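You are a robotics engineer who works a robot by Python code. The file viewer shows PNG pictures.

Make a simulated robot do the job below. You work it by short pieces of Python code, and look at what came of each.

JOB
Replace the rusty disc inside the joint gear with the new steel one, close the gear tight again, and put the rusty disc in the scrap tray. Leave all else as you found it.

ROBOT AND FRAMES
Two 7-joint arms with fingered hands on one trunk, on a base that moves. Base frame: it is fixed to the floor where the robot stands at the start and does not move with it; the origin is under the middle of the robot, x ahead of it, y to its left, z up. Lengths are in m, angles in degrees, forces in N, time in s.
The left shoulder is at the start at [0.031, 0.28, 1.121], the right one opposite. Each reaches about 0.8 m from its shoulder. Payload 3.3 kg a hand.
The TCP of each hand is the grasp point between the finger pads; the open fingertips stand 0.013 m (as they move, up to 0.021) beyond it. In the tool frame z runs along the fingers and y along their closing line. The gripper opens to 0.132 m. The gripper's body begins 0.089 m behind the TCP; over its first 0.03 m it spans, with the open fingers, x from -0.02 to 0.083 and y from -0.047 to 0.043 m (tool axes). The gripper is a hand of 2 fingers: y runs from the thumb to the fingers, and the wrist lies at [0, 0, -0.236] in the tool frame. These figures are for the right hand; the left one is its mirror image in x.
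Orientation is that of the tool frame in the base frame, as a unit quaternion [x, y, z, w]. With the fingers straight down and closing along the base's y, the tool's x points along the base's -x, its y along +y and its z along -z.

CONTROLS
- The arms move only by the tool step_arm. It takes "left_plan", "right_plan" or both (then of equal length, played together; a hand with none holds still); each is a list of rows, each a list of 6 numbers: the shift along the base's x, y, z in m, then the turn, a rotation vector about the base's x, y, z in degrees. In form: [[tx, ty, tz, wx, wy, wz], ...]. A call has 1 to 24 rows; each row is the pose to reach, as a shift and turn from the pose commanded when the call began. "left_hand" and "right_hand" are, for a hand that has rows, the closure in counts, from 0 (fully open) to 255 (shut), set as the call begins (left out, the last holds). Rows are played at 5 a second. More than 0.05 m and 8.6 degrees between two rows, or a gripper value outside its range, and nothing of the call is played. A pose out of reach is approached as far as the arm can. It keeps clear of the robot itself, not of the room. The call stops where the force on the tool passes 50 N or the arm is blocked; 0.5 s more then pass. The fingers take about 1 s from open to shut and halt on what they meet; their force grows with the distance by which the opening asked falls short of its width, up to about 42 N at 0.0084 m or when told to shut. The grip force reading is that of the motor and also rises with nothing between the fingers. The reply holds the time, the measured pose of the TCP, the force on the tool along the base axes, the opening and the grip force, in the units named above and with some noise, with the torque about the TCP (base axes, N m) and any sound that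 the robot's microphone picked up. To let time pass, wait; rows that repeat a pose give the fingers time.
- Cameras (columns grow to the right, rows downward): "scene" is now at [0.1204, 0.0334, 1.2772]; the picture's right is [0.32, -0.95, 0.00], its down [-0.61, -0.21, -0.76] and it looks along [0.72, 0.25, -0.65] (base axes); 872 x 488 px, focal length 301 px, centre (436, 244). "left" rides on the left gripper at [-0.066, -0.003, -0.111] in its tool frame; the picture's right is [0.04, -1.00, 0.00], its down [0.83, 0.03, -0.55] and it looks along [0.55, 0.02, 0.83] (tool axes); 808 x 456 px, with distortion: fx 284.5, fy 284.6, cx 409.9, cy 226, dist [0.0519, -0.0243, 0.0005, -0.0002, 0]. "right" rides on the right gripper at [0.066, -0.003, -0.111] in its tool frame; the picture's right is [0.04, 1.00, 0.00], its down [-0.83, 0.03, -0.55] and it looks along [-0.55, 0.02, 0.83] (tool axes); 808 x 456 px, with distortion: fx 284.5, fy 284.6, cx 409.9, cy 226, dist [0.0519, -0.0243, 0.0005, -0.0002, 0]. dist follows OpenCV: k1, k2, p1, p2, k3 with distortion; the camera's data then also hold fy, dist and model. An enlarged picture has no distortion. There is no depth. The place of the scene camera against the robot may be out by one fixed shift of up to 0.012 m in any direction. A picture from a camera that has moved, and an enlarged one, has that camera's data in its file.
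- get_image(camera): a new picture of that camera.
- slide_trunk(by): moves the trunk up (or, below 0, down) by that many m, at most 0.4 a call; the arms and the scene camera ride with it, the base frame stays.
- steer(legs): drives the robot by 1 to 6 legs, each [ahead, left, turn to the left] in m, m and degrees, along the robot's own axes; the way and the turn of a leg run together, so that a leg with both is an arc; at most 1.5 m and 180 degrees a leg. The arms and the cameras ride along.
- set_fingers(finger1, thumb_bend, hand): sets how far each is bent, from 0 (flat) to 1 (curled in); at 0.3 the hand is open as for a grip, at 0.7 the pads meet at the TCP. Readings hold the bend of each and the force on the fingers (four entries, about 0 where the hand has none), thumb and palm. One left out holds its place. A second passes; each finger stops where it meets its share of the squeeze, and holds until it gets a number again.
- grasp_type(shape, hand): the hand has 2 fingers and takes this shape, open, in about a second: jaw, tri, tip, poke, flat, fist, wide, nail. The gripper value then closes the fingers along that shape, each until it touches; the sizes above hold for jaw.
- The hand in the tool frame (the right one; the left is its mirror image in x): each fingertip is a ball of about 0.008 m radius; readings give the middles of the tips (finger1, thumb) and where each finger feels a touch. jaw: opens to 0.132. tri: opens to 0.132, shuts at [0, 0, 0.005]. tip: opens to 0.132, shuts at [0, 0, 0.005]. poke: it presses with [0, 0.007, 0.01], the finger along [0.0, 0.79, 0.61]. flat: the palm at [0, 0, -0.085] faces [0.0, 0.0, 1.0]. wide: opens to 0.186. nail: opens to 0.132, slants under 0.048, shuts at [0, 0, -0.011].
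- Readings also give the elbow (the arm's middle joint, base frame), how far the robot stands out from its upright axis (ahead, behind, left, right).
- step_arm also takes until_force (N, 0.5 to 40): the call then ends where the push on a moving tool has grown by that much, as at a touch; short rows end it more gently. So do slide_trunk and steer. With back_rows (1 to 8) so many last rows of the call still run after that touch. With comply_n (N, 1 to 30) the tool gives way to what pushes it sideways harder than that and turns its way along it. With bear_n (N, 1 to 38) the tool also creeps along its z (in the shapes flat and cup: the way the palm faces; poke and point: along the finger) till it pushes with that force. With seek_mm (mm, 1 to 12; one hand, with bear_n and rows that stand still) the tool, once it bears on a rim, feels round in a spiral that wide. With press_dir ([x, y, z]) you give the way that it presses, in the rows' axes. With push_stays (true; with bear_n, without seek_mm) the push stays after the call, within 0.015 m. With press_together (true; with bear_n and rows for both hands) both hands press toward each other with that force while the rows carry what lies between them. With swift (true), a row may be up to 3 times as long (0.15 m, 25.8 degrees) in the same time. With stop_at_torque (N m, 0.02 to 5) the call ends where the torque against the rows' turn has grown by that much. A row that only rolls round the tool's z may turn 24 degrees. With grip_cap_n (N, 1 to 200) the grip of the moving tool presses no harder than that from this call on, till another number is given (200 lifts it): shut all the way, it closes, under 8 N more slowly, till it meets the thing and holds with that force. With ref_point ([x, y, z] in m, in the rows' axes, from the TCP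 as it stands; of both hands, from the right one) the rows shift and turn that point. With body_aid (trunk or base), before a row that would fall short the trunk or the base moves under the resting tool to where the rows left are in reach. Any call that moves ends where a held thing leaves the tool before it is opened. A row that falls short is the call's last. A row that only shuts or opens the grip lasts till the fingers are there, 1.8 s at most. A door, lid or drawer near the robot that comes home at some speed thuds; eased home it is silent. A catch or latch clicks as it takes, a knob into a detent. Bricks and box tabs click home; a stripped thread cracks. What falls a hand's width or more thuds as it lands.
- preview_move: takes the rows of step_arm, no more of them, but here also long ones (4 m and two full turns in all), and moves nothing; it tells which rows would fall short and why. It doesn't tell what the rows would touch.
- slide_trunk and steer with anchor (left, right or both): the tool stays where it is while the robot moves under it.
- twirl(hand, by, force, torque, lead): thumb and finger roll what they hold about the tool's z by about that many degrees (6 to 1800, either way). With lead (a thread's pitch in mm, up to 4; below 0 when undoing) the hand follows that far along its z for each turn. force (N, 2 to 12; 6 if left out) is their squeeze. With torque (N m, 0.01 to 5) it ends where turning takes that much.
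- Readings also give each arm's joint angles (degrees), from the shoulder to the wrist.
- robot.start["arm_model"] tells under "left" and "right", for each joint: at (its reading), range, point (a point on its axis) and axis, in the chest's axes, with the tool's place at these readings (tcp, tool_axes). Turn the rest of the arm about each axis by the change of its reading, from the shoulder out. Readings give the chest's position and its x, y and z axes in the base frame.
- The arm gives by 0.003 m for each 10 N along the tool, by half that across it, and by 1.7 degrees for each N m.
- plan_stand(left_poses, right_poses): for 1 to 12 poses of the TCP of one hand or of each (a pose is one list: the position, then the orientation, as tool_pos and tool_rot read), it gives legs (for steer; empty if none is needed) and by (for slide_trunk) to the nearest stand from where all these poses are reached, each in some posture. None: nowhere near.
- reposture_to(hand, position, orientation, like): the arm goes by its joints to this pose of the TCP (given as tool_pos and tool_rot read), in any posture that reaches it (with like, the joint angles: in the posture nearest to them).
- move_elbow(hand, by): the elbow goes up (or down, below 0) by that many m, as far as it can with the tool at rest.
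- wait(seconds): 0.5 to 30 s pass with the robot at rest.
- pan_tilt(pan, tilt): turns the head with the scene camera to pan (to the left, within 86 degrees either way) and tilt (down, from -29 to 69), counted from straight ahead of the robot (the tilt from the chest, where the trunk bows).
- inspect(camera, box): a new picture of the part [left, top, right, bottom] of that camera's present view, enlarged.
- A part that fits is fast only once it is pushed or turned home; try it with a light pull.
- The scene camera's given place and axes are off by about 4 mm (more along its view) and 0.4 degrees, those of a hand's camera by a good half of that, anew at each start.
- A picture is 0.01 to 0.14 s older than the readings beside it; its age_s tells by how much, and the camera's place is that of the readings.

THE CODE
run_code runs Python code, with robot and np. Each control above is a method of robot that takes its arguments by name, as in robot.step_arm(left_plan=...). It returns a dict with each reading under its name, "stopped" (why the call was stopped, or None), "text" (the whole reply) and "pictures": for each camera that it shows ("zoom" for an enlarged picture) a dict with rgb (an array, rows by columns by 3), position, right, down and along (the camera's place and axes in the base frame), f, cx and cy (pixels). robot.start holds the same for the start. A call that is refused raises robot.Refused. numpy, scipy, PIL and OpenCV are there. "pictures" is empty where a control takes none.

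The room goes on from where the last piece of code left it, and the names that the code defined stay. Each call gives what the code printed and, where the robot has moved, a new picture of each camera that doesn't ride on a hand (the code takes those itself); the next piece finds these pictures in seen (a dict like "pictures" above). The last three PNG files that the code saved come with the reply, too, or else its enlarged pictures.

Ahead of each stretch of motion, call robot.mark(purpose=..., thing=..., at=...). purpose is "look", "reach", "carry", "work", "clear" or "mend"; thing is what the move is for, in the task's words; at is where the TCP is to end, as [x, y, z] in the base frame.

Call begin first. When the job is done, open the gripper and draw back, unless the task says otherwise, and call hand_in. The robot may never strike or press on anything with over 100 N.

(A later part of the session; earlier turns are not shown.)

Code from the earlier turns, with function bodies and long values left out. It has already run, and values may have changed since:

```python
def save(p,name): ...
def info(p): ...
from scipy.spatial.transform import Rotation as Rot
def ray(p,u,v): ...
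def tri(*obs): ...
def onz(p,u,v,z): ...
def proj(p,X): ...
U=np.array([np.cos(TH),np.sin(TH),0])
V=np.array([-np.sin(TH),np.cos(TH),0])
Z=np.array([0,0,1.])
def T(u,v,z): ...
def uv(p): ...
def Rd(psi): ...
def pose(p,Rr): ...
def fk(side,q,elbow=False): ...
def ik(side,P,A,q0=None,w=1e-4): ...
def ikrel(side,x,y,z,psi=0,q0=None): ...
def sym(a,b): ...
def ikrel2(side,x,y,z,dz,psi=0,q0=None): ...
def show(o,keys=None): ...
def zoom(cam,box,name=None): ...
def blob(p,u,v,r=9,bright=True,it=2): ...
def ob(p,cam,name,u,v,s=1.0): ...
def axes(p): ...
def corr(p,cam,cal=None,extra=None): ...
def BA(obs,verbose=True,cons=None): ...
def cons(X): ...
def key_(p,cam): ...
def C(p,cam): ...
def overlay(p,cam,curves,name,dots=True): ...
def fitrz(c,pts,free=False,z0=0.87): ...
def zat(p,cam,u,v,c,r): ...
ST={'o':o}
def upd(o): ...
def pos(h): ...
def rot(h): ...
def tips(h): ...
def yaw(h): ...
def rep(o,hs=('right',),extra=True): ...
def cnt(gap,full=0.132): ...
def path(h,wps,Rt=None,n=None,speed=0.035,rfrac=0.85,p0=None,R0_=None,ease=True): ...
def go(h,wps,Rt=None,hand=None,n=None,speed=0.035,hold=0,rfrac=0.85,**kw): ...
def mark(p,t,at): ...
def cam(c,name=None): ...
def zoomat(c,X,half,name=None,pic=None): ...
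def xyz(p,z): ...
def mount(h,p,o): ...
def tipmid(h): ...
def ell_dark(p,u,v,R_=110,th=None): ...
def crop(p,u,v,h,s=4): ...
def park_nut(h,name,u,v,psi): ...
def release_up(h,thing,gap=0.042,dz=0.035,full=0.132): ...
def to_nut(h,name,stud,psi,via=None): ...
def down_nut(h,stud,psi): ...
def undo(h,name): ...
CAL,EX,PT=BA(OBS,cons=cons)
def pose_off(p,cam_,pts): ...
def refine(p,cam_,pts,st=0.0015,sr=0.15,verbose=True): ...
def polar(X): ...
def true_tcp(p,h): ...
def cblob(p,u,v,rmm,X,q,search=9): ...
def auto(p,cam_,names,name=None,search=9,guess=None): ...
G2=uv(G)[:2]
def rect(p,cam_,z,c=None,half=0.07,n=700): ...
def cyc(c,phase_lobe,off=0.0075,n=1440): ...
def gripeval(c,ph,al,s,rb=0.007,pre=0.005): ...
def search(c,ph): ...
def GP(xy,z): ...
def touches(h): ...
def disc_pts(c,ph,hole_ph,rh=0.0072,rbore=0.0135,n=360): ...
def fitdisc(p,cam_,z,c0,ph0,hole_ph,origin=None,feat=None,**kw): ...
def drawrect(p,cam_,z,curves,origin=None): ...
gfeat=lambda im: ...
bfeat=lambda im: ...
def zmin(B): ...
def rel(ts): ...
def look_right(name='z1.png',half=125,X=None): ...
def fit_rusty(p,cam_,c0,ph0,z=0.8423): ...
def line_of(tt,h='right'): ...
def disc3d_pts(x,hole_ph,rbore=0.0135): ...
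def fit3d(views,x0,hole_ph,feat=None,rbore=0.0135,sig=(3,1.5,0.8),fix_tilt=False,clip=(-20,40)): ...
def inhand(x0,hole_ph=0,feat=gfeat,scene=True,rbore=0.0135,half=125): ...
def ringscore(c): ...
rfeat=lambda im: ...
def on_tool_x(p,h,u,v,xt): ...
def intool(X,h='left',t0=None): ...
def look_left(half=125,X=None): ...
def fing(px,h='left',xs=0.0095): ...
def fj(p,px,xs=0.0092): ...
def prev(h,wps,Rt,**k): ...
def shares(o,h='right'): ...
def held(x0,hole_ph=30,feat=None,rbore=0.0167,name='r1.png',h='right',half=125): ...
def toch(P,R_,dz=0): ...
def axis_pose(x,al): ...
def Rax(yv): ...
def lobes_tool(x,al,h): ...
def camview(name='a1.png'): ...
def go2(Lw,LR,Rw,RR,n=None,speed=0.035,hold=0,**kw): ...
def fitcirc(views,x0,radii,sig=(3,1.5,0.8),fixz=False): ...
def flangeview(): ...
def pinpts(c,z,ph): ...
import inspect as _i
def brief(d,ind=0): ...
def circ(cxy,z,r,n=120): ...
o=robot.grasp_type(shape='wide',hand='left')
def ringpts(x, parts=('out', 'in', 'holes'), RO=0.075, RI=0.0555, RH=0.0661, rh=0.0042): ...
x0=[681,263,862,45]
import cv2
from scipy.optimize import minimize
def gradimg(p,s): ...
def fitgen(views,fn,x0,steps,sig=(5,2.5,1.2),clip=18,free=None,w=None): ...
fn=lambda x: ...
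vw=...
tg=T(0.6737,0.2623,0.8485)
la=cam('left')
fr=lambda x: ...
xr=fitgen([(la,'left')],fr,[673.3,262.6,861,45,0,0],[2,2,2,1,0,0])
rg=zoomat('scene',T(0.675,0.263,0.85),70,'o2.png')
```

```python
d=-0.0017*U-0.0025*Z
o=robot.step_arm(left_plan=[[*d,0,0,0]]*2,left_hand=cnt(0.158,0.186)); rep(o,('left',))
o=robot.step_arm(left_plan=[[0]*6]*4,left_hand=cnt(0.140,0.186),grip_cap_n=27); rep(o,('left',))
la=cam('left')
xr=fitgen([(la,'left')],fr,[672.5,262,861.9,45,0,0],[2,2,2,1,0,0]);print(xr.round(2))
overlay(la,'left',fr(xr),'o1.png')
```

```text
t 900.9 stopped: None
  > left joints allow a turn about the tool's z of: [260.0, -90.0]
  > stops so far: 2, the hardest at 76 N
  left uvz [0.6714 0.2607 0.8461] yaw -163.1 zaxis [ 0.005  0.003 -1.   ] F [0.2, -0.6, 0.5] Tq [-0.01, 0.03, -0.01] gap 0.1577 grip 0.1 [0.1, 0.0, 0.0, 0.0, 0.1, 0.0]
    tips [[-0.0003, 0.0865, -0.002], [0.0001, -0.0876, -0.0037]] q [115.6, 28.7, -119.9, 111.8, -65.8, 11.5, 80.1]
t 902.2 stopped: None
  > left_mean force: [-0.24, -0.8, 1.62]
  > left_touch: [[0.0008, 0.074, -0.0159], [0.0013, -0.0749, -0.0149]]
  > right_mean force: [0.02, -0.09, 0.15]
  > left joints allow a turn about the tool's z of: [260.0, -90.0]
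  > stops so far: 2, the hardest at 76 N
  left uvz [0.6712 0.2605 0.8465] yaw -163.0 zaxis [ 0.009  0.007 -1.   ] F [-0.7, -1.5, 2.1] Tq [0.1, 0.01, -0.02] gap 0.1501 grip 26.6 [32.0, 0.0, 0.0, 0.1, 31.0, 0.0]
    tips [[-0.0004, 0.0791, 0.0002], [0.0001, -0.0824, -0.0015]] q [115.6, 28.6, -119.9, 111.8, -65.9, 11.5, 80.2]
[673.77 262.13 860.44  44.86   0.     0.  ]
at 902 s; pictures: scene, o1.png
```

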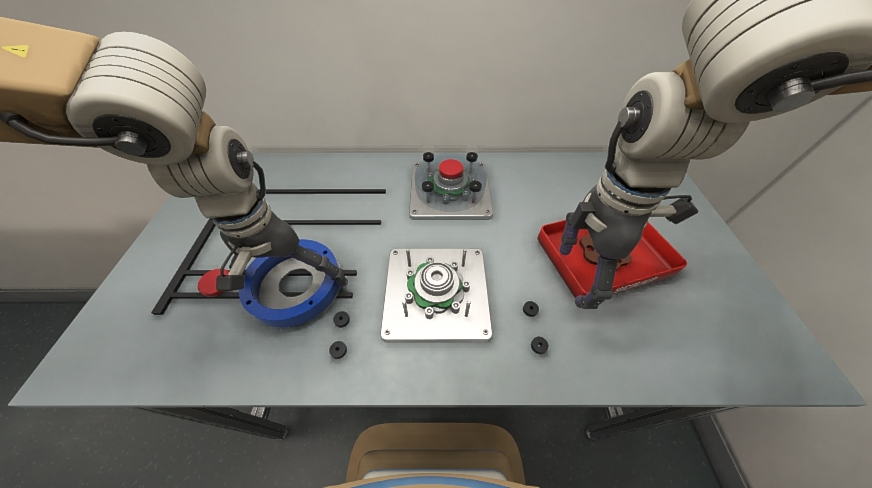

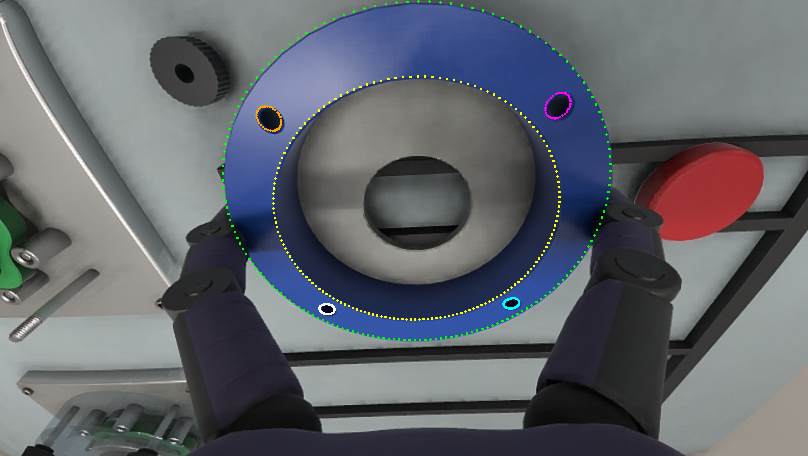

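```python
mark('carry','blue ring',GP((0,0),0.847))
p=uv(pos('left'))
go('left',[T(p[0]+0.0005,p[1]+0.0005,p[2]+0.022)],Rd(197),speed=0.008)
la=cam('left')
xr=fitgen([(la,'left')],fr,[673.5,262,pos('left')[2]*1000+13.5,45,0,0],[2,2,2,1,1,1]);print(xr.round(2), (xr[:3]-uv(pos('left'))*1000).round(1))
overlay(la,'left',fr(xr),'o1.png')
```

```text
t 903.5 stopped: None
  > left_touch: [[0.0011, 0.0762, 0.0067], [0.0013, -0.0726, -0.0027]]
  > left joints allow a turn about the tool's z of: [250.0, -90.0]
  > stops so far: 2, the hardest at 76 N
  left uvz [0.6721 0.2634 0.8695] yaw -163.1 zaxis [-0.003 -0.006 -1.   ] F [-0.3, 0.3, 1.3] Tq [-0.32, -0.14, -0.05] gap 0.1378 grip 2.6 [5.2, 0.1, 0.0, 0.1, 5.1, 0.1]
    tips [[-0.0002, 0.0786, 0.0032], [-0.0002, -0.0776, 0.0025]] q [118.5, 29.5, -119.2, 111.8, -67.0, 15.2, 79.3]
[679.51 264.15 880.81  45.46   2.75  -7.09] [ 7.4  0.7 11.3]
at 903 s; pictures: scene, o1.png
```

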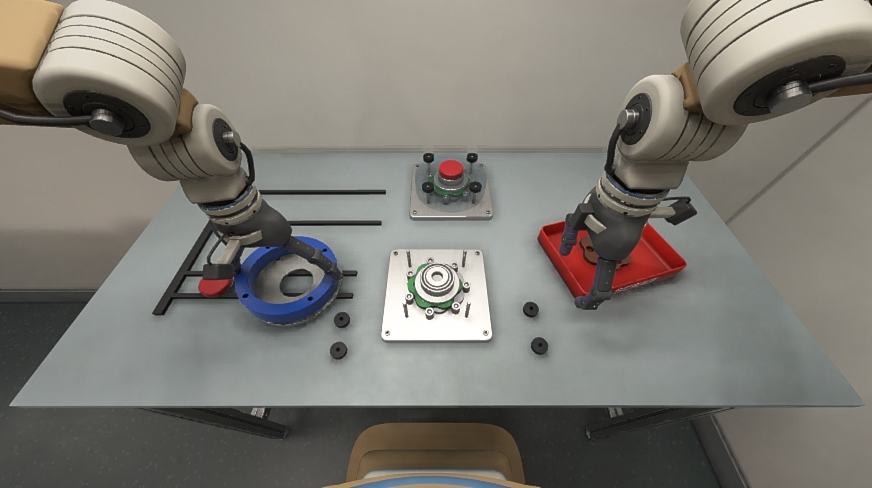

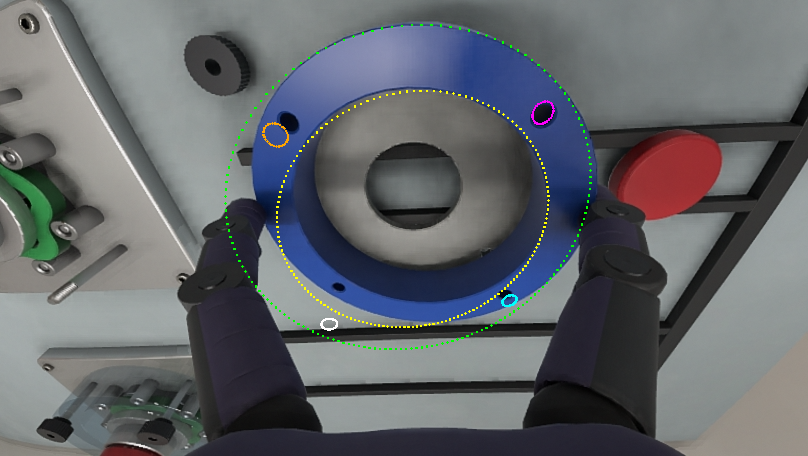

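```python
la=cam('left')
rg=zoomat('scene',T(0.675,0.263,0.85),70)
xr=fitgen([(la,'left'),(rg,'scene')],fr,[674,263,866.5,45,0,4],[2,2,2,1,1,1]);print(xr.round(2), (xr[:3]-uv(pos('left'))*1000).round(1))
overlay(la,'left',fr(xr),'o1.png');overlay(rg,'scene',fr(xr),'o2.png')
rr=zoomat('right',T(0.675,0.263,0.85),60,'o3.png')
```

```text
[677.99 263.25 870.05  45.52  -2.18   5.27] [ 5.9 -0.2  0.6]
at 903 s; pictures: o1.png, o2.png, o3.png
```

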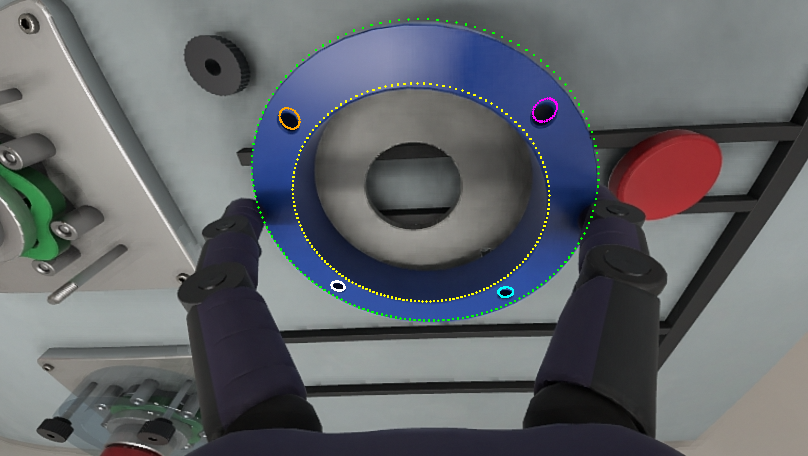

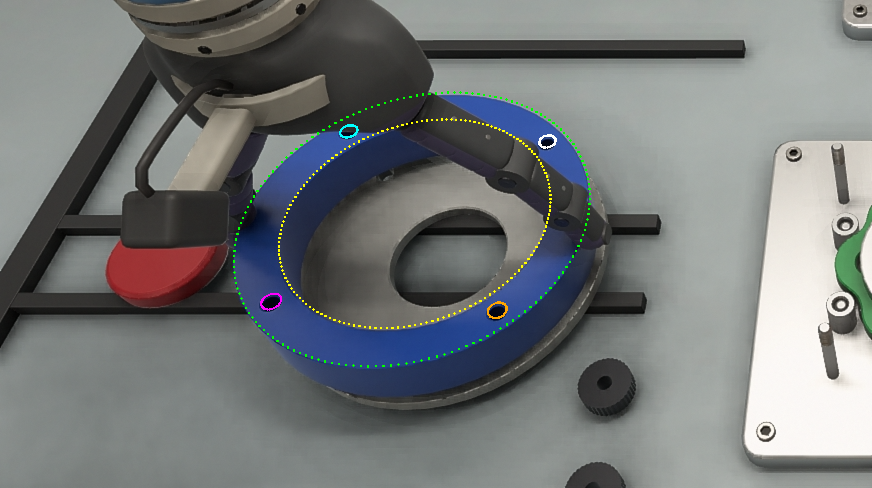

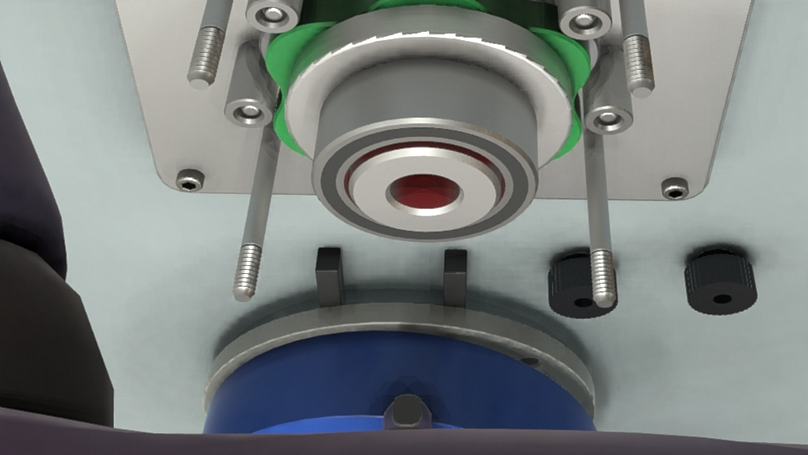

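```python
mark('mend','blue ring',pos('left')-0.006*Z)
ref=-0.072*V-0.0355*Z
rows=[[0,0,0,*(-5.4*i/6*U)] for i in range(1,7)]
o=robot.step_arm(left_plan=rows,ref_point=list(ref),until_force=10); rep(o,('left',))
la=cam('left')
rg=zoomat('scene',T(0.675,0.263,0.85),70)
xr=fitgen([(la,'left'),(rg,'scene')],fr,[678,266,862,45,0,0],[2,2,2,1,1,1]);print(xr.round(2), (xr[:3]-uv(pos('left'))*1000).round(1))
overlay(la,'left',fr(xr),'o1.png');overlay(rg,'scene',fr(xr),'o2.png')
```

```text
t 905.0 stopped: None
  > left_touch: [[-0.0004, 0.075, 0.0105], [0.0009, -0.0678, -0.0047]]
  > left joints allow a turn about the tool's z of: [250.0, -100.0]
  > stops so far: 2, the hardest at 76 N
  left uvz [0.6719 0.2665 0.8641] yaw -163.1 zaxis [-0.007 -0.102 -0.995] F [-1.0, 1.2, 3.1] Tq [-0.06, 0.02, -0.01] gap 0.1319 grip 0.6 [1.7, 0.0, 0.0, 0.0, 1.8, 0.0]
    tips [[-0.0004, 0.0755, 0.0049], [-0.0003, -0.0767, 0.0043]] q [117.3, 35.4, -119.1, 112.1, -63.8, 15.1, 75.0]
[680.67 261.89 861.49  44.14  -0.24   0.08] [ 8.8 -4.6 -2.6]
at 905 s; pictures: scene, o1.png, o2.png
```

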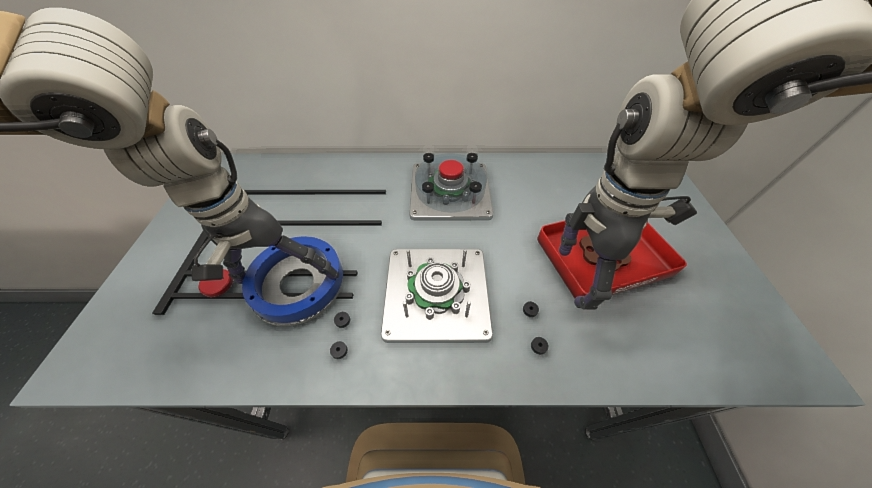

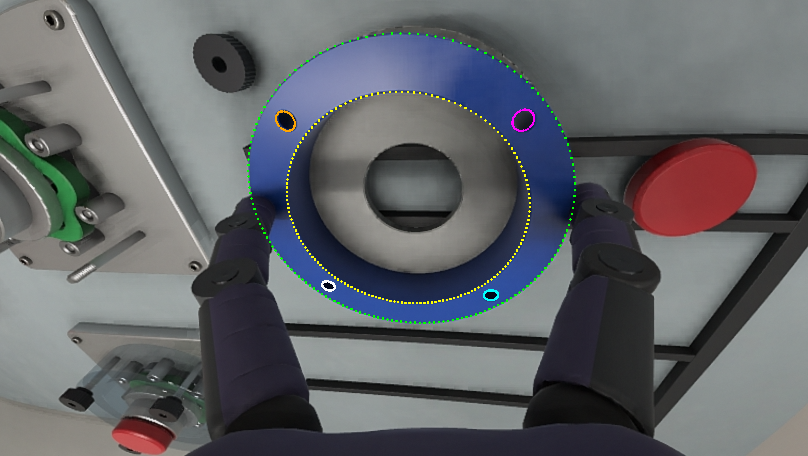

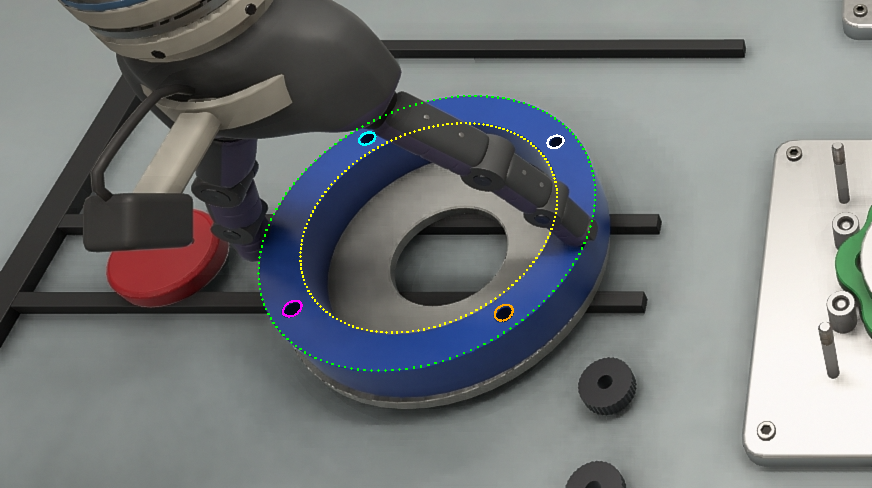

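```python
tg=T(0.6805,0.2617,0.8535)
mark('mend','blue ring',tg)
rows=path('left',[T(0.677,0.2635,0.8645),tg],Rd(197),n=5,rfrac=0.7)
o=robot.step_arm(left_plan=[[0]*6]+rows,left_hand=cnt(0.160,0.186)); rep(o,('left',))
la=cam('left')
xr=fitgen([(la,'left')],fr,[680.7,262,861.5,44.2,0,0],[2,2,0,1,0,0]);print(xr.round(2), (xr[:3]-uv(pos('left'))*1000).round(1))
xr=fitgen([(la,'left')],fr,xr,[2,2,2,1,0,0],sig=(2,1));print(xr.round(2), (xr[:3]-uv(pos('left'))*1000).round(1))
overlay(la,'left',fr(xr),'o1.png')
rr=zoomat('right',T(0.68,0.20,0.85),40,'o3.png')
```

```text
t 912.3 stopped: None
  > left joints allow a turn about the tool's z of: [250.0, -100.0]
  > stops so far: 2, the hardest at 76 N
  left uvz [0.6823 0.2609 0.8513] yaw -163.2 zaxis [-0.002  0.002 -1.   ] F [-0.5, -0.7, 0.4] Tq [-0.01, -0.02, 0.02] gap 0.1554 grip 0.0 [0.1, 0.0, 0.1, 0.0, 0.0, 0.1]
    tips [[-0.0005, 0.0881, -0.0033], [0.0, -0.0883, -0.0041]] q [115.3, 27.9, -119.8, 108.2, -66.3, 13.3, 77.6]
[679.74 261.21 861.5   43.83   0.     0.  ] [-2.6  0.3 10.2]
[680.43 261.03 859.65  43.88   0.     0.  ] [-1.9  0.1  8.4]
at 912 s; pictures: scene, o1.png, o3.png
```

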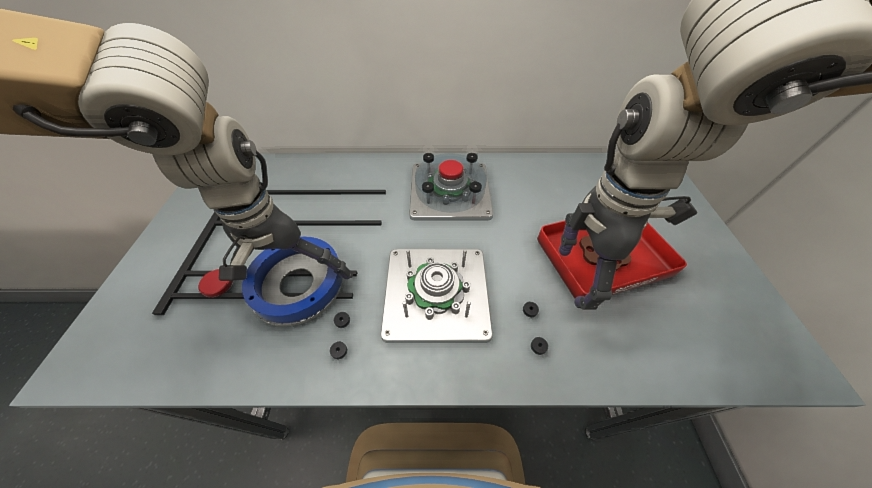

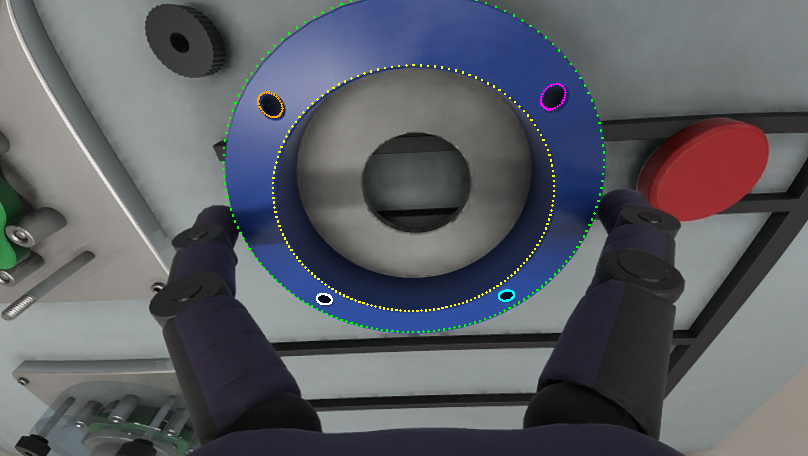

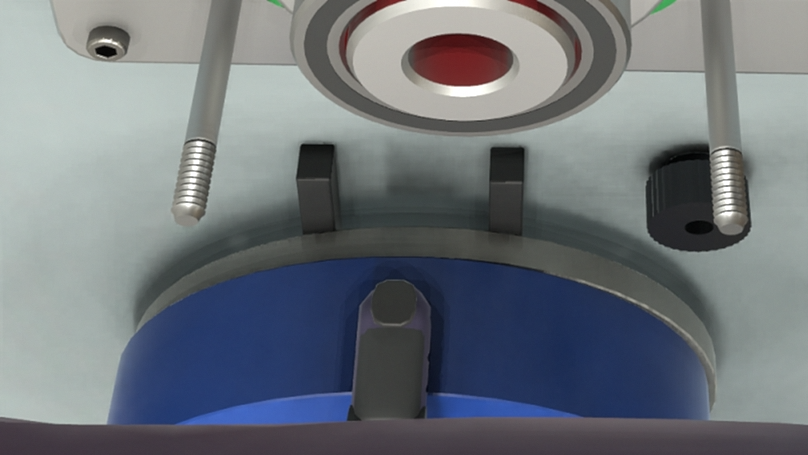

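```python
d=-0.002*U+0.003*Z+0.0003*V
o=robot.step_arm(left_plan=[[*d,0,0,0]]*2); rep(o,('left',))
la=cam('left')
xr=fitgen([(la,'left')],fr,[680.4,261.2,860.5,43.9,0,0],[2,2,2,1,0,0],sig=(3,1.5,1));print(xr.round(2), (xr[:3]-uv(pos('left'))*1000).round(1))
```

```text
t 912.8 stopped: None
  > left joints allow a turn about the tool's z of: [250.0, -90.0]
  > stops so far: 2, the hardest at 76 N
  left uvz [0.6803 0.2626 0.8539] yaw -163.2 zaxis [ 0.     0.002 -1.   ] F [0.9, 0.1, 1.1] Tq [0.05, -0.03, 0.03] gap 0.1554 grip 0.1 [0.0, 0.0, 0.0, 0.0, 0.0, 0.1]
    tips [[-0.0005, 0.0881, -0.0033], [0.0, -0.0883, -0.0041]] q [115.7, 28.2, -119.6, 109.0, -66.5, 13.4, 78.0]
[679.09 260.49 861.31  43.86   0.     0.  ] [-1.2 -2.1  7.4]
at 913 s; pictures: scene
```

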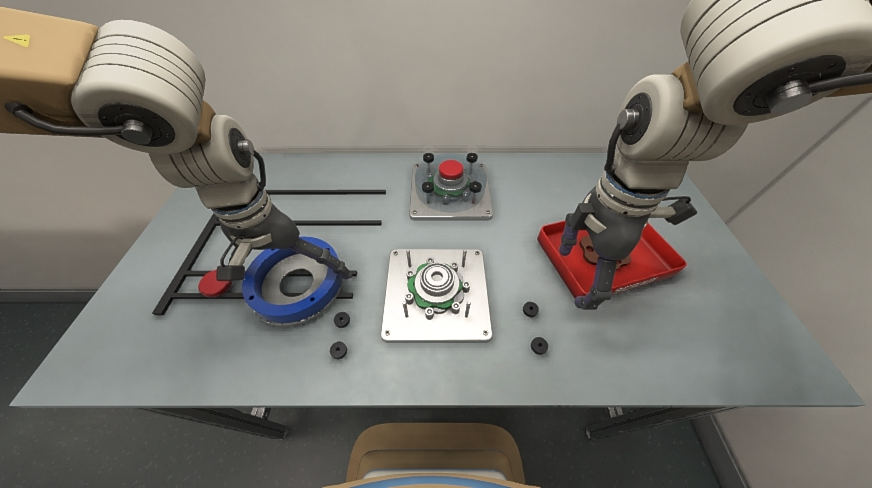

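```python
o=robot.step_arm(left_plan=[[0]*6]*5,left_hand=cnt(0.134,0.186),grip_cap_n=35); rep(o,('left',))
def ringfit(g,ph=44,tilt=True,name='o1.png',views=None):
    la=cam('left'); t=uv(pos('left'))*1000
    x=fitgen([(la,'left')],fr,[*(t+g),ph,0,0],[2,2,2,1,1*tilt,1*tilt],sig=(4,2,1))
    print('ring',x.round(2),'rel',(x[:3]-t).round(1)); 
    if name: overlay(la,'left',fr(x),name)
    return x,la
xr,la=ringfit([-1,-1,7.4],name='o1.png')
ok=min(o['left_finger forces'][0],o['left_finger forces'][4])>20
if ok:
    o=robot.step_arm(left_plan=[[0,0,0.001*i,0,0,0] for i in range(1,7)]+[[0,0,0.006,0,0,0]]*2); rep(o,('left',))
    xr,la=ringfit([-1,-1,6],name='o2.png')
```

```text
t 914.7 stopped: None
  > left_mean force: [-0.39, 0.27, 1.69]
  > left_touch: [[0.0005, 0.0736, -0.0083], [0.0003, -0.0752, -0.0079]]
  > right_mean force: [0.02, -0.05, 0.08]
  > left joints allow a turn about the tool's z of: [250.0, -90.0]
  > stops so far: 2, the hardest at 76 N
  left uvz [0.6791 0.2619 0.8537] yaw -163.1 zaxis [-0.002 -0.002 -1.   ] F [-1.2, 0.9, 2.4] Tq [-0.07, -0.02, 0.01] gap 0.1376 grip 18.7 [22.9, 0.0, 0.0, 0.0, 24.2, 0.0]
    tips [[0.0003, 0.076, 0.0032], [0.0002, -0.0781, 0.0025]] q [115.7, 28.3, -119.5, 109.1, -66.5, 13.4, 78.1]
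ring [682.44 261.83 860.71  38.99  -0.25   0.28] rel [ 3.3 -0.   7. ]
t 916.8 stopped: None
  > left_mean force: [-0.38, -0.05, -0.84]
  > left_touch: [[0.0003, 0.0743, -0.0027], [0.0005, -0.0747, -0.0015]]
  > right_mean force: [0.27, 0.2, 0.33]
  > left joints allow a turn about the tool's z of: [250.0, -90.0]
  > stops so far: 2, the hardest at 76 N
  left uvz [0.6802 0.261  0.8588] yaw -163.0 zaxis [-0.003  0.005 -1.   ] F [-0.6, 0.5, -1.5] Tq [0.05, 0.02, 0.01] gap 0.1341 grip 5.4 [6.4, 0.0, 0.1, 0.0, 6.5, 0.1]
    tips [[0.0003, 0.0785, 0.0043], [-0.0003, -0.0793, 0.0031]] q [116.4, 28.2, -119.1, 109.1, -67.1, 14.1, 78.2]
ring [682.45 260.91 860.93  38.46   0.06   0.4 ] rel [ 2.2 -0.1  2.1]
at 917 s; pictures: scene, o1.png, o2.png
```

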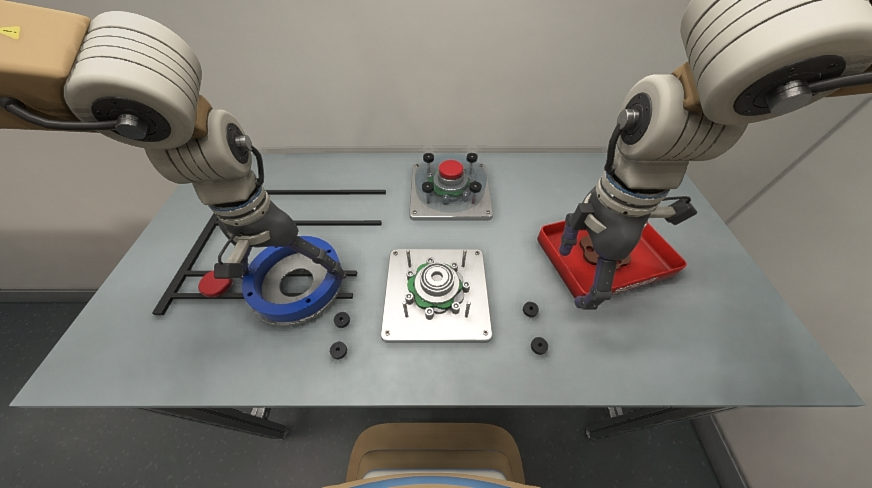

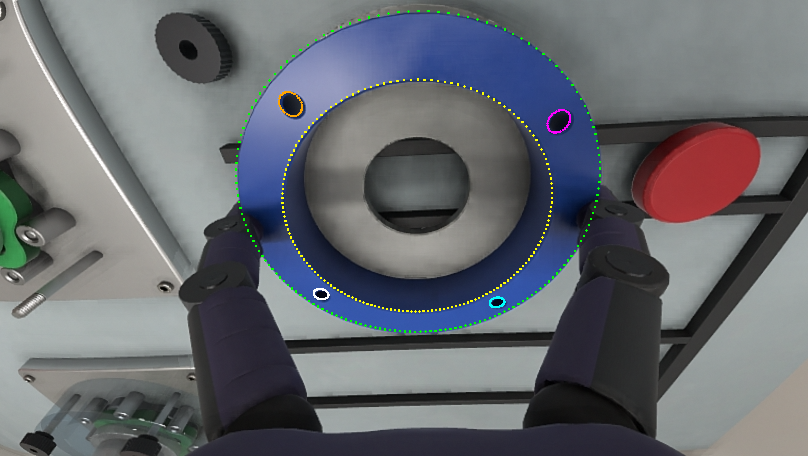

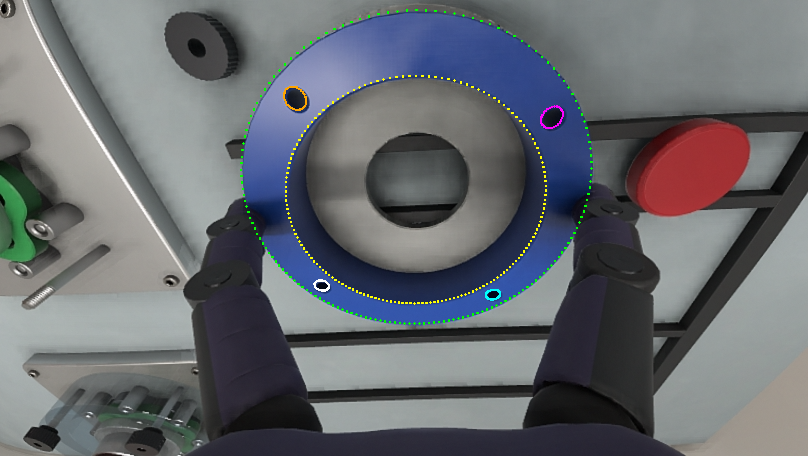

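```python
print([l for l in ST['o']['text'].split('\n') if 'left_bend' in l])
d=-0.0055*Z+0.001*U
o=robot.step_arm(left_plan=[[*(d*0.5),0,0,0],[*d,0,0,0],[*d,0,0,0]]); rep(o,('left',))
o=robot.step_arm(left_plan=[[0]*6]*5,left_hand=cnt(0.120,0.186),grip_cap_n=35); rep(o,('left',))
print([l for l in ST['o']['text'].split('\n') if 'left_bend' in l])
xr,la=ringfit([1,0,7],ph=38,name='o1.png')
rr=zoomat('right',T(0.68,0.20,0.85),40,'o3.png')
rg=zoomat('scene',T(0.68,0.263,0.855),60,'o2.png')
```

```text
['left_bend: [0.26, 0.27]']
t 917.9 stopped: None
  > left_touch: [[0.0002, 0.075, -0.0051], [0.0001, -0.0754, -0.0046]]
  > left joints allow a turn about the tool's z of: [250.0, -90.0]
  > stops so far: 2, the hardest at 76 N
  left uvz [0.6806 0.2613 0.8566] yaw -163.0 zaxis [-0.004  0.003 -1.   ] F [-1.3, -0.2, 6.5] Tq [0.0, -0.01, 0.01] gap 0.1367 grip 6.7 [5.8, 0.0, 0.0, 0.0, 5.2, 0.0]
    tips [[-0.0001, 0.0784, 0.0028], [0.0003, -0.0786, 0.0014]] q [116.0, 28.3, -119.2, 108.9, -66.9, 13.7, 77.9]
t 919.3 stopped: None
  > left_mean force: [-1.14, -0.05, 8.02]
  > left_touch: [[0.0002, 0.0752, -0.0044], [-0.0005, -0.0738, -0.0049]]
  > right_mean force: [0.02, 0.04, -0.03]
  > left joints allow a turn about the tool's z of: [250.0, -90.0]
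  > stops so far: 2, the hardest at 76 N
  left uvz [0.6805 0.2616 0.857 ] yaw -163.0 zaxis [-0.001  0.006 -1.   ] F [-1.5, -0.1, 7.7] Tq [0.14, 0.04, 0.07] gap 0.1336 grip 34.6 [38.5, 0.1, 0.1, 0.0, 39.5, 0.0]
    tips [[0.0006, 0.0777, 0.0026], [-0.0001, -0.0775, 0.0032]] q [116.1, 28.0, -119.2, 108.8, -67.1, 13.8, 78.0]
['left_bend: [0.28, 0.31]']
ring [680.19 261.58 861.64  38.43  -0.08   0.17] rel [-0.3  0.   4.6]
at 919 s; pictures: scene, o1.png, o3.png, o2.png
```

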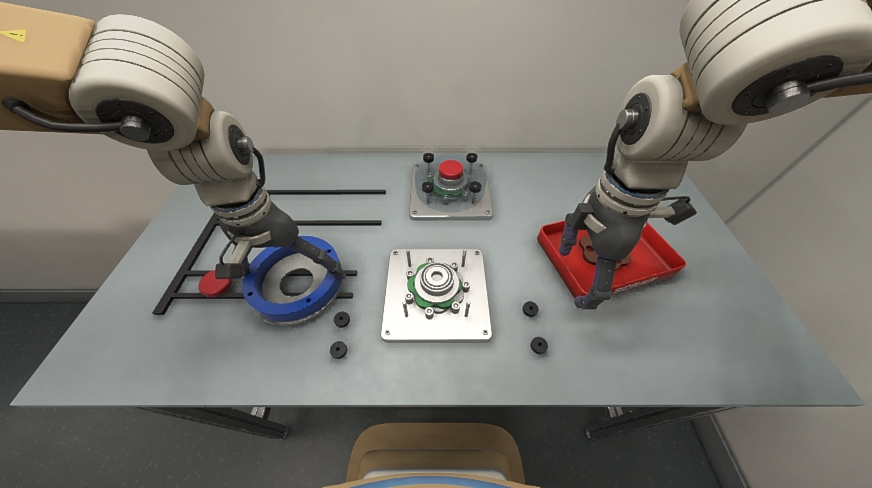

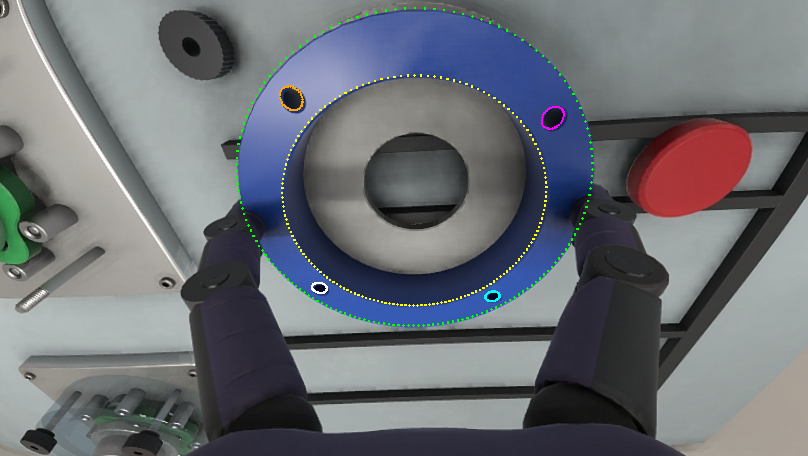

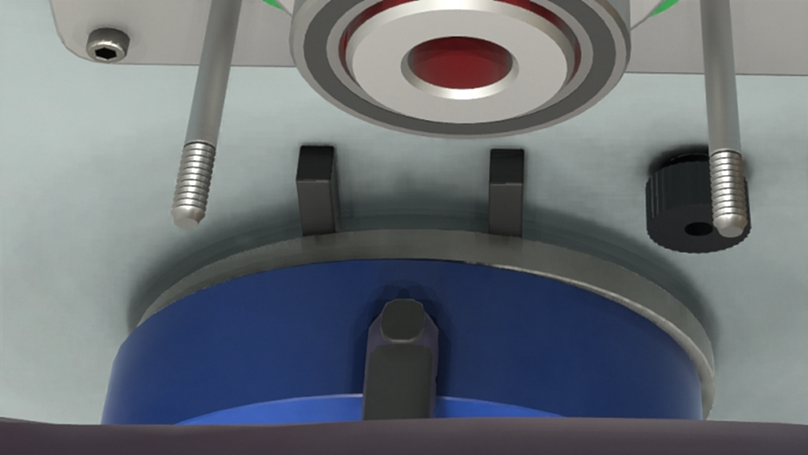

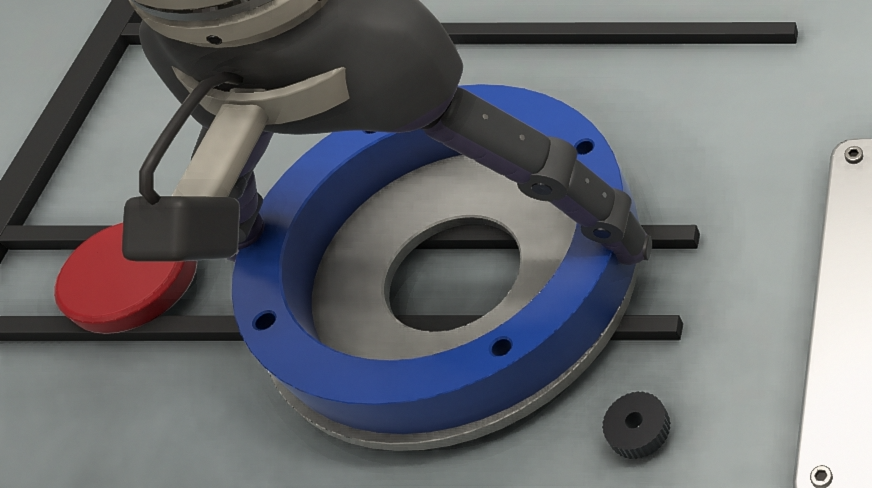

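```python
mark('carry','blue ring',GP((0,0),0.856))
o=robot.step_arm(left_plan=[[0,0,0.001*i,0,0,0] for i in range(1,10)]+[[0,0,0.009,0,0,0]]*2); rep(o,('left',))
xr,la=ringfit([0,0,4],ph=38.4,name='o1.png')
rr=zoomat('right',T(0.68,0.20,0.85),40,'o3.png')
```

```text
t 921.8 stopped: None
  > left_mean force: [0.28, -1.62, 2.28]
  > left_touch: [[-0.0004, 0.0744, 0.0022], [-0.0005, -0.0746, 0.0031]]
  > right_mean force: [0.14, -0.37, 0.15]
  > left joints allow a turn about the tool's z of: [250.0, -90.0]
  > stops so far: 2, the hardest at 76 N
  left uvz [0.6807 0.261  0.8641] yaw -163.0 zaxis [-0.001  0.008 -1.   ] F [-0.4, -2.0, 3.0] Tq [0.19, 0.05, 0.02] gap 0.1296 grip 35.0 [35.0, 0.1, 0.0, 0.1, 33.0, 0.0]
    tips [[0.0, 0.0747, 0.0049], [-0.0001, -0.0775, 0.0032]] q [117.0, 28.0, -118.7, 109.0, -67.9, 14.8, 78.2]
ring [681.35 260.67 861.37  38.11  -0.04   0.3 ] rel [ 0.7 -0.3 -2.7]
at 922 s; pictures: scene, o1.png, o3.png
```

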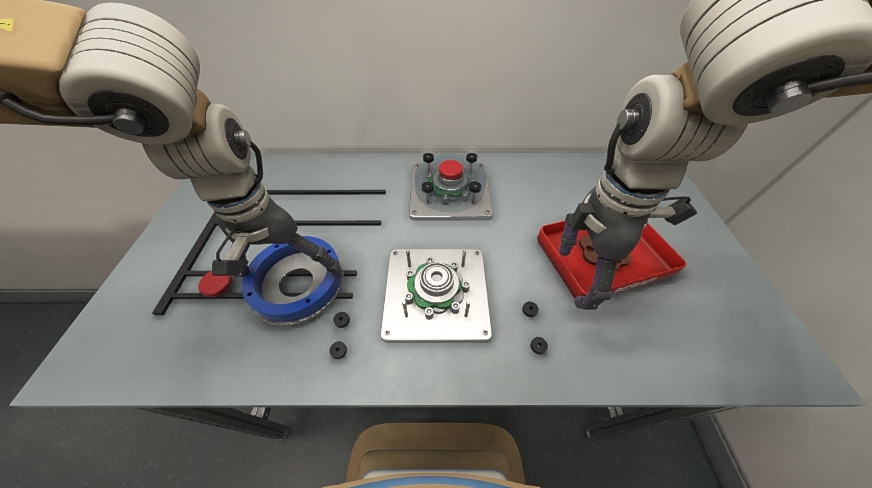

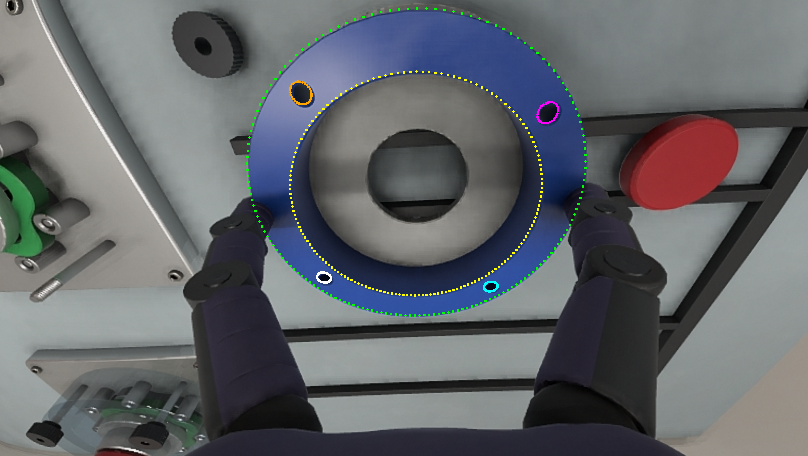

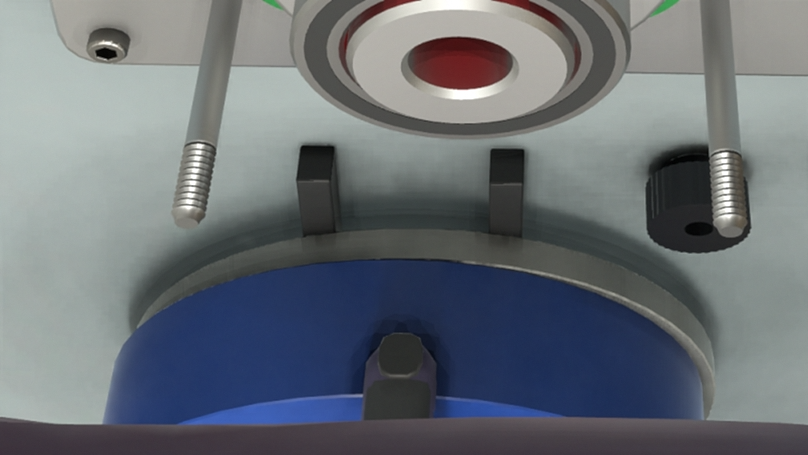

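```python
def Rtilt(al,psi=107): return Rot.from_rotvec(np.radians(al)*U)*Rd(psi)
def rowto(h,P,R):
    return [*(np.asarray(P)-pos(h)),*np.degrees((R*rot(h).inv()).as_rotvec())]
for al in (20,25,30,35):
    R_=Rtilt(al); zt=R_.apply([0,0,1])
    P=T(0.6813,0.1847,0.849)-0.005*zt
    rows=[rowto('right',T(0.67,-0.05,0.96),Rtilt(al*0.7)),rowto('right',T(0.68,0.12,0.94),R_),rowto('right',P,R_)]
    RL=Rtilt(-al); PL=T(0.6813,0.3367,0.849)-0.005*RL.apply([0,0,1])
    rowsL=[rowto('left',T(0.68,0.27,0.93),Rd(190)),rowto('left',T(0.68,0.36,0.93),RL),rowto('left',PL,RL)]
    o_=robot.preview_move(right_plan=rows,left_plan=rowsL)
    print(al,o_['text'][:700])
print(robot.start['arm_model']['right'].keys() if hasattr(robot.start['arm_model']['right'],'keys') else '')
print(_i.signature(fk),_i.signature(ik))
```

```text
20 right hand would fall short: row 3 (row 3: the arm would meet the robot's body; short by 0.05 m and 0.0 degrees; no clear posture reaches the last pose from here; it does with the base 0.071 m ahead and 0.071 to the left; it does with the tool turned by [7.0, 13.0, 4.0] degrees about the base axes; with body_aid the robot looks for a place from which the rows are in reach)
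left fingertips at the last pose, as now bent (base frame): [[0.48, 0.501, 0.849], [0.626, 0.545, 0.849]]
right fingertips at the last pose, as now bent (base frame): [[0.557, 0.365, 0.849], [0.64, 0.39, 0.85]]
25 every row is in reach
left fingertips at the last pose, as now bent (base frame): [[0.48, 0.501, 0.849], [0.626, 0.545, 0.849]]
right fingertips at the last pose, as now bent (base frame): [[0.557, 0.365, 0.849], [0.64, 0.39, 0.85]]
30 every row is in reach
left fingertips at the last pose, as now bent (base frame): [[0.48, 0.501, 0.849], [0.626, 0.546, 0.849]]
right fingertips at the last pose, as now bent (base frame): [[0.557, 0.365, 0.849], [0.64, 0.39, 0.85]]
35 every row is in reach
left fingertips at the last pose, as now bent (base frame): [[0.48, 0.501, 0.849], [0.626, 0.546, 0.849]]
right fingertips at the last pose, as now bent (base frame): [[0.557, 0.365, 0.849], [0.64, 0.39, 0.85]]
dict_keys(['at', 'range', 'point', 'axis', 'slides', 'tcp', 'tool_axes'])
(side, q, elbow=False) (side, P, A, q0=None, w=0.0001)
at 922 s; pictures: scene
```

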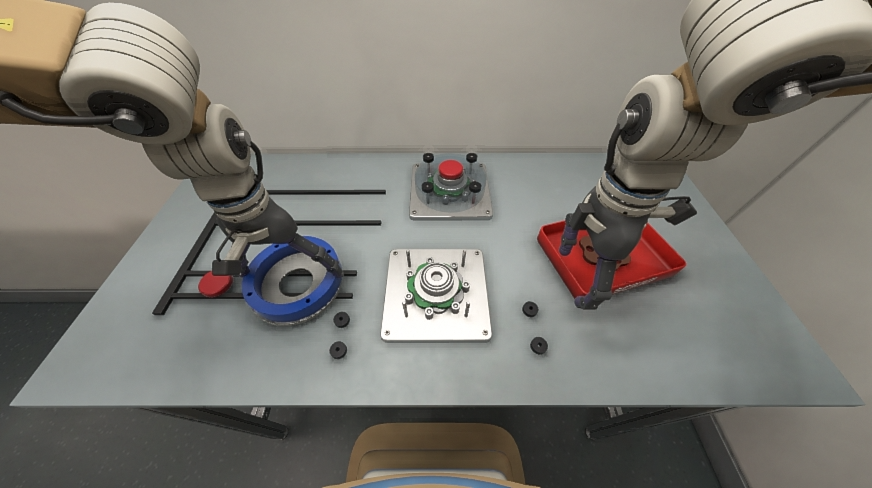

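```python
mark('mend','blue ring',T(0.681,0.347,0.8545))
rows=[[0]*6]*1+[[0,0,z,0,0,0] for z in (0.002,0.010,0.022,0.034,0.040)]
o=robot.step_arm(left_plan=rows,left_hand=cnt(0.160,0.186)); rep(o,('left',))
la=cam('left')
rg=zoomat('scene',T(0.68,0.263,0.855),62)
xr=fitgen([(la,'left'),(rg,'scene')],fr,[681,261,861.5,38.2,0,0],[2,2,2,1,0,0]);print(xr.round(2))
overlay(la,'left',fr(xr),'o1.png');overlay(rg,'scene',fr(xr),'o2.png')
AL=28
RR_=Rtilt(AL); RL_=Rtilt(-AL)
def side_tcp(c,zball,side,stand=0.0,half=0.028,ang=0.0,R=0.075):
    # c: uv centre (m); side +1 left, -1 right
    dv=np.sqrt((R+0.007)**2-half**2)+stand
    Rz=Rot.from_rotvec(np.radians(ang)*Z)
    Rr=Rz*Rtilt(-AL*side)
    return T(c[0],c[1],zball)+Rz.apply(side*dv*V)-0.005*Rr.apply([0,0,1]),Rr
rc=xr[:2]/1000
PR,_=side_tcp(rc,0.8495,-1,0.008); PL,_=side_tcp(rc,0.8495,1,0.008)
print(uv(PR),uv(PL))
Lw=[T(0.681,0.30,0.915),T(0.681,0.355,0.905),PL]
Rw=[T(0.665,-0.06,0.94),T(0.678,0.08,0.945),T(0.681,0.158,0.905),PR]
rl=path('left',Lw,RL_,n=22,rfrac=0.8); rr_=path('right',Rw,RR_,n=22,rfrac=0.6)
print(robot.preview_move(left_plan=rl,right_plan=rr_)['text'])
print(np.abs(np.diff(np.array(rl),axis=0)).max(0),np.abs(np.diff(np.array(rr_),axis=0)).max(0))
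```

```text
t 925.1 stopped: None
  > left joints allow a turn about the tool's z of: [250.0, -90.0]
  > stops so far: 2, the hardest at 76 N
  left uvz [0.6792 0.2615 0.9037] yaw -163.1 zaxis [-0.006 -0.001 -1.   ] F [-0.2, -0.1, 0.9] Tq [0.0, 0.0, 0.02] gap 0.1588 grip 0.0 [0.0, 0.0, 0.0, 0.0, 0.0, 0.1]
    tips [[0.0004, 0.0877, -0.0022], [-0.0002, -0.0893, -0.004]] q [121.8, 29.0, -116.1, 109.1, -71.2, 20.4, 77.4]
[681.79 262.44 861.69  38.28   0.     0.  ]
[0.6818 0.175  0.8539] [0.6818 0.3499 0.8539]
every row is in reach
left fingertips at the last pose, as now bent (base frame): [[0.466, 0.51, 0.856], [0.635, 0.563, 0.857]]
right fingertips at the last pose, as now bent (base frame): [[0.559, 0.357, 0.85], [0.642, 0.382, 0.852]]
[0.0025 0.0082 0.0081 1.0643 2.0083 6.3555] [0.0053 0.0229 0.0145 2.6138 0.7903 0.0146]
at 925 s; pictures: scene, o1.png, o2.png
```

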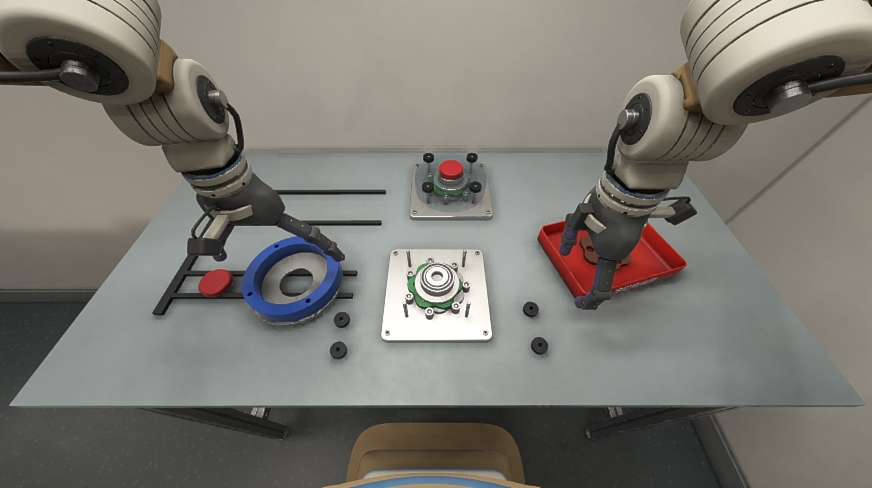

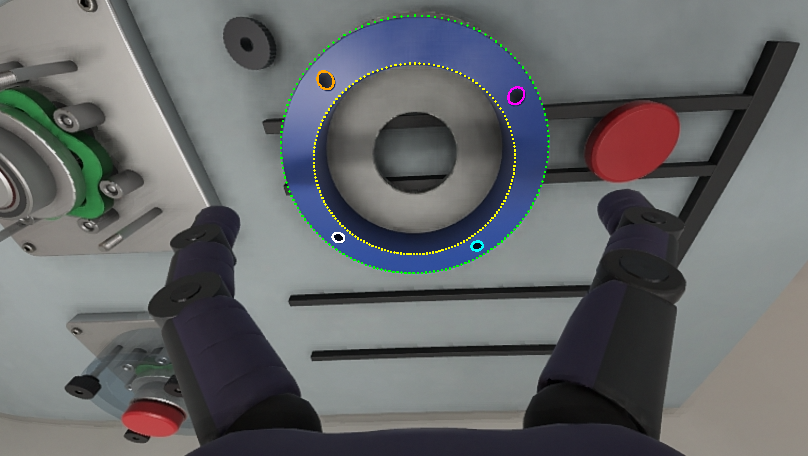

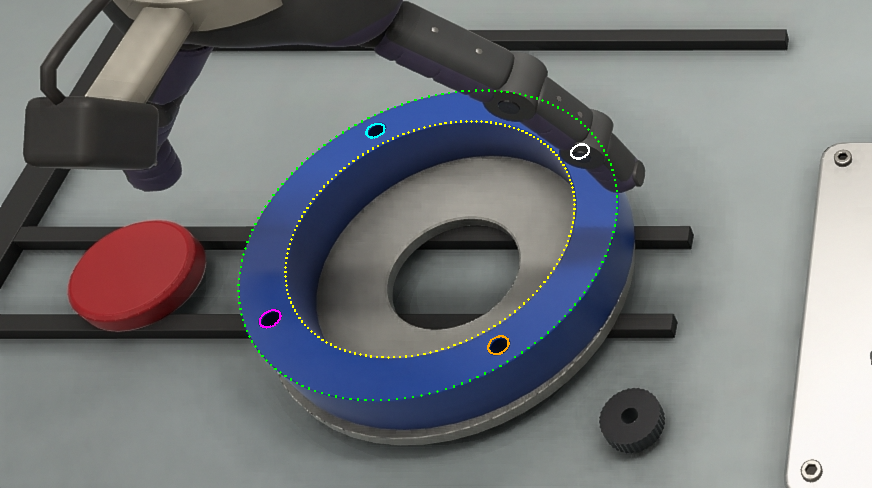

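```python
o=robot.get_image(camera='scene')
print(o.get('t'),o.get('left_tool_pos'),o.get('right_tool_pos'),o.get('left_finger_gap'),o.get('right_finger_gap'))
print(pos('left'),pos('right'))
def both_rows(poses):
    L=[rowto('left',*side_tcp(c,z,1,st,ang=an)) for c,z,st,an in poses]
    R=[rowto('right',*side_tcp(c,z,-1,st,ang=an)) for c,z,st,an in poses]
    return L,R
L,R=both_rows([(rc,0.8495,0,0),(rc,0.905,0,0),((0.675,0.15),0.91,0,3),(G2,0.905,0,7),(G2,0.848,0,7),(G2,0.848,0.015,7)])
L=[rl[10],rl[-1]]+L; R=[rr_[10],rr_[-1]]+R
print(robot.preview_move(left_plan=L,right_plan=R)['text'])
```

```text
None None None None None
[0.5731 0.4487 0.9037] [0.6764 0.0267 0.9035]
every row is in reach
left fingertips at the last pose, as now bent (base frame): [[0.511, 0.272, 0.854], [0.672, 0.345, 0.855]]
right fingertips at the last pose, as now bent (base frame): [[0.628, 0.119, 0.849], [0.707, 0.154, 0.85]]
at 925 s; pictures: scene
```

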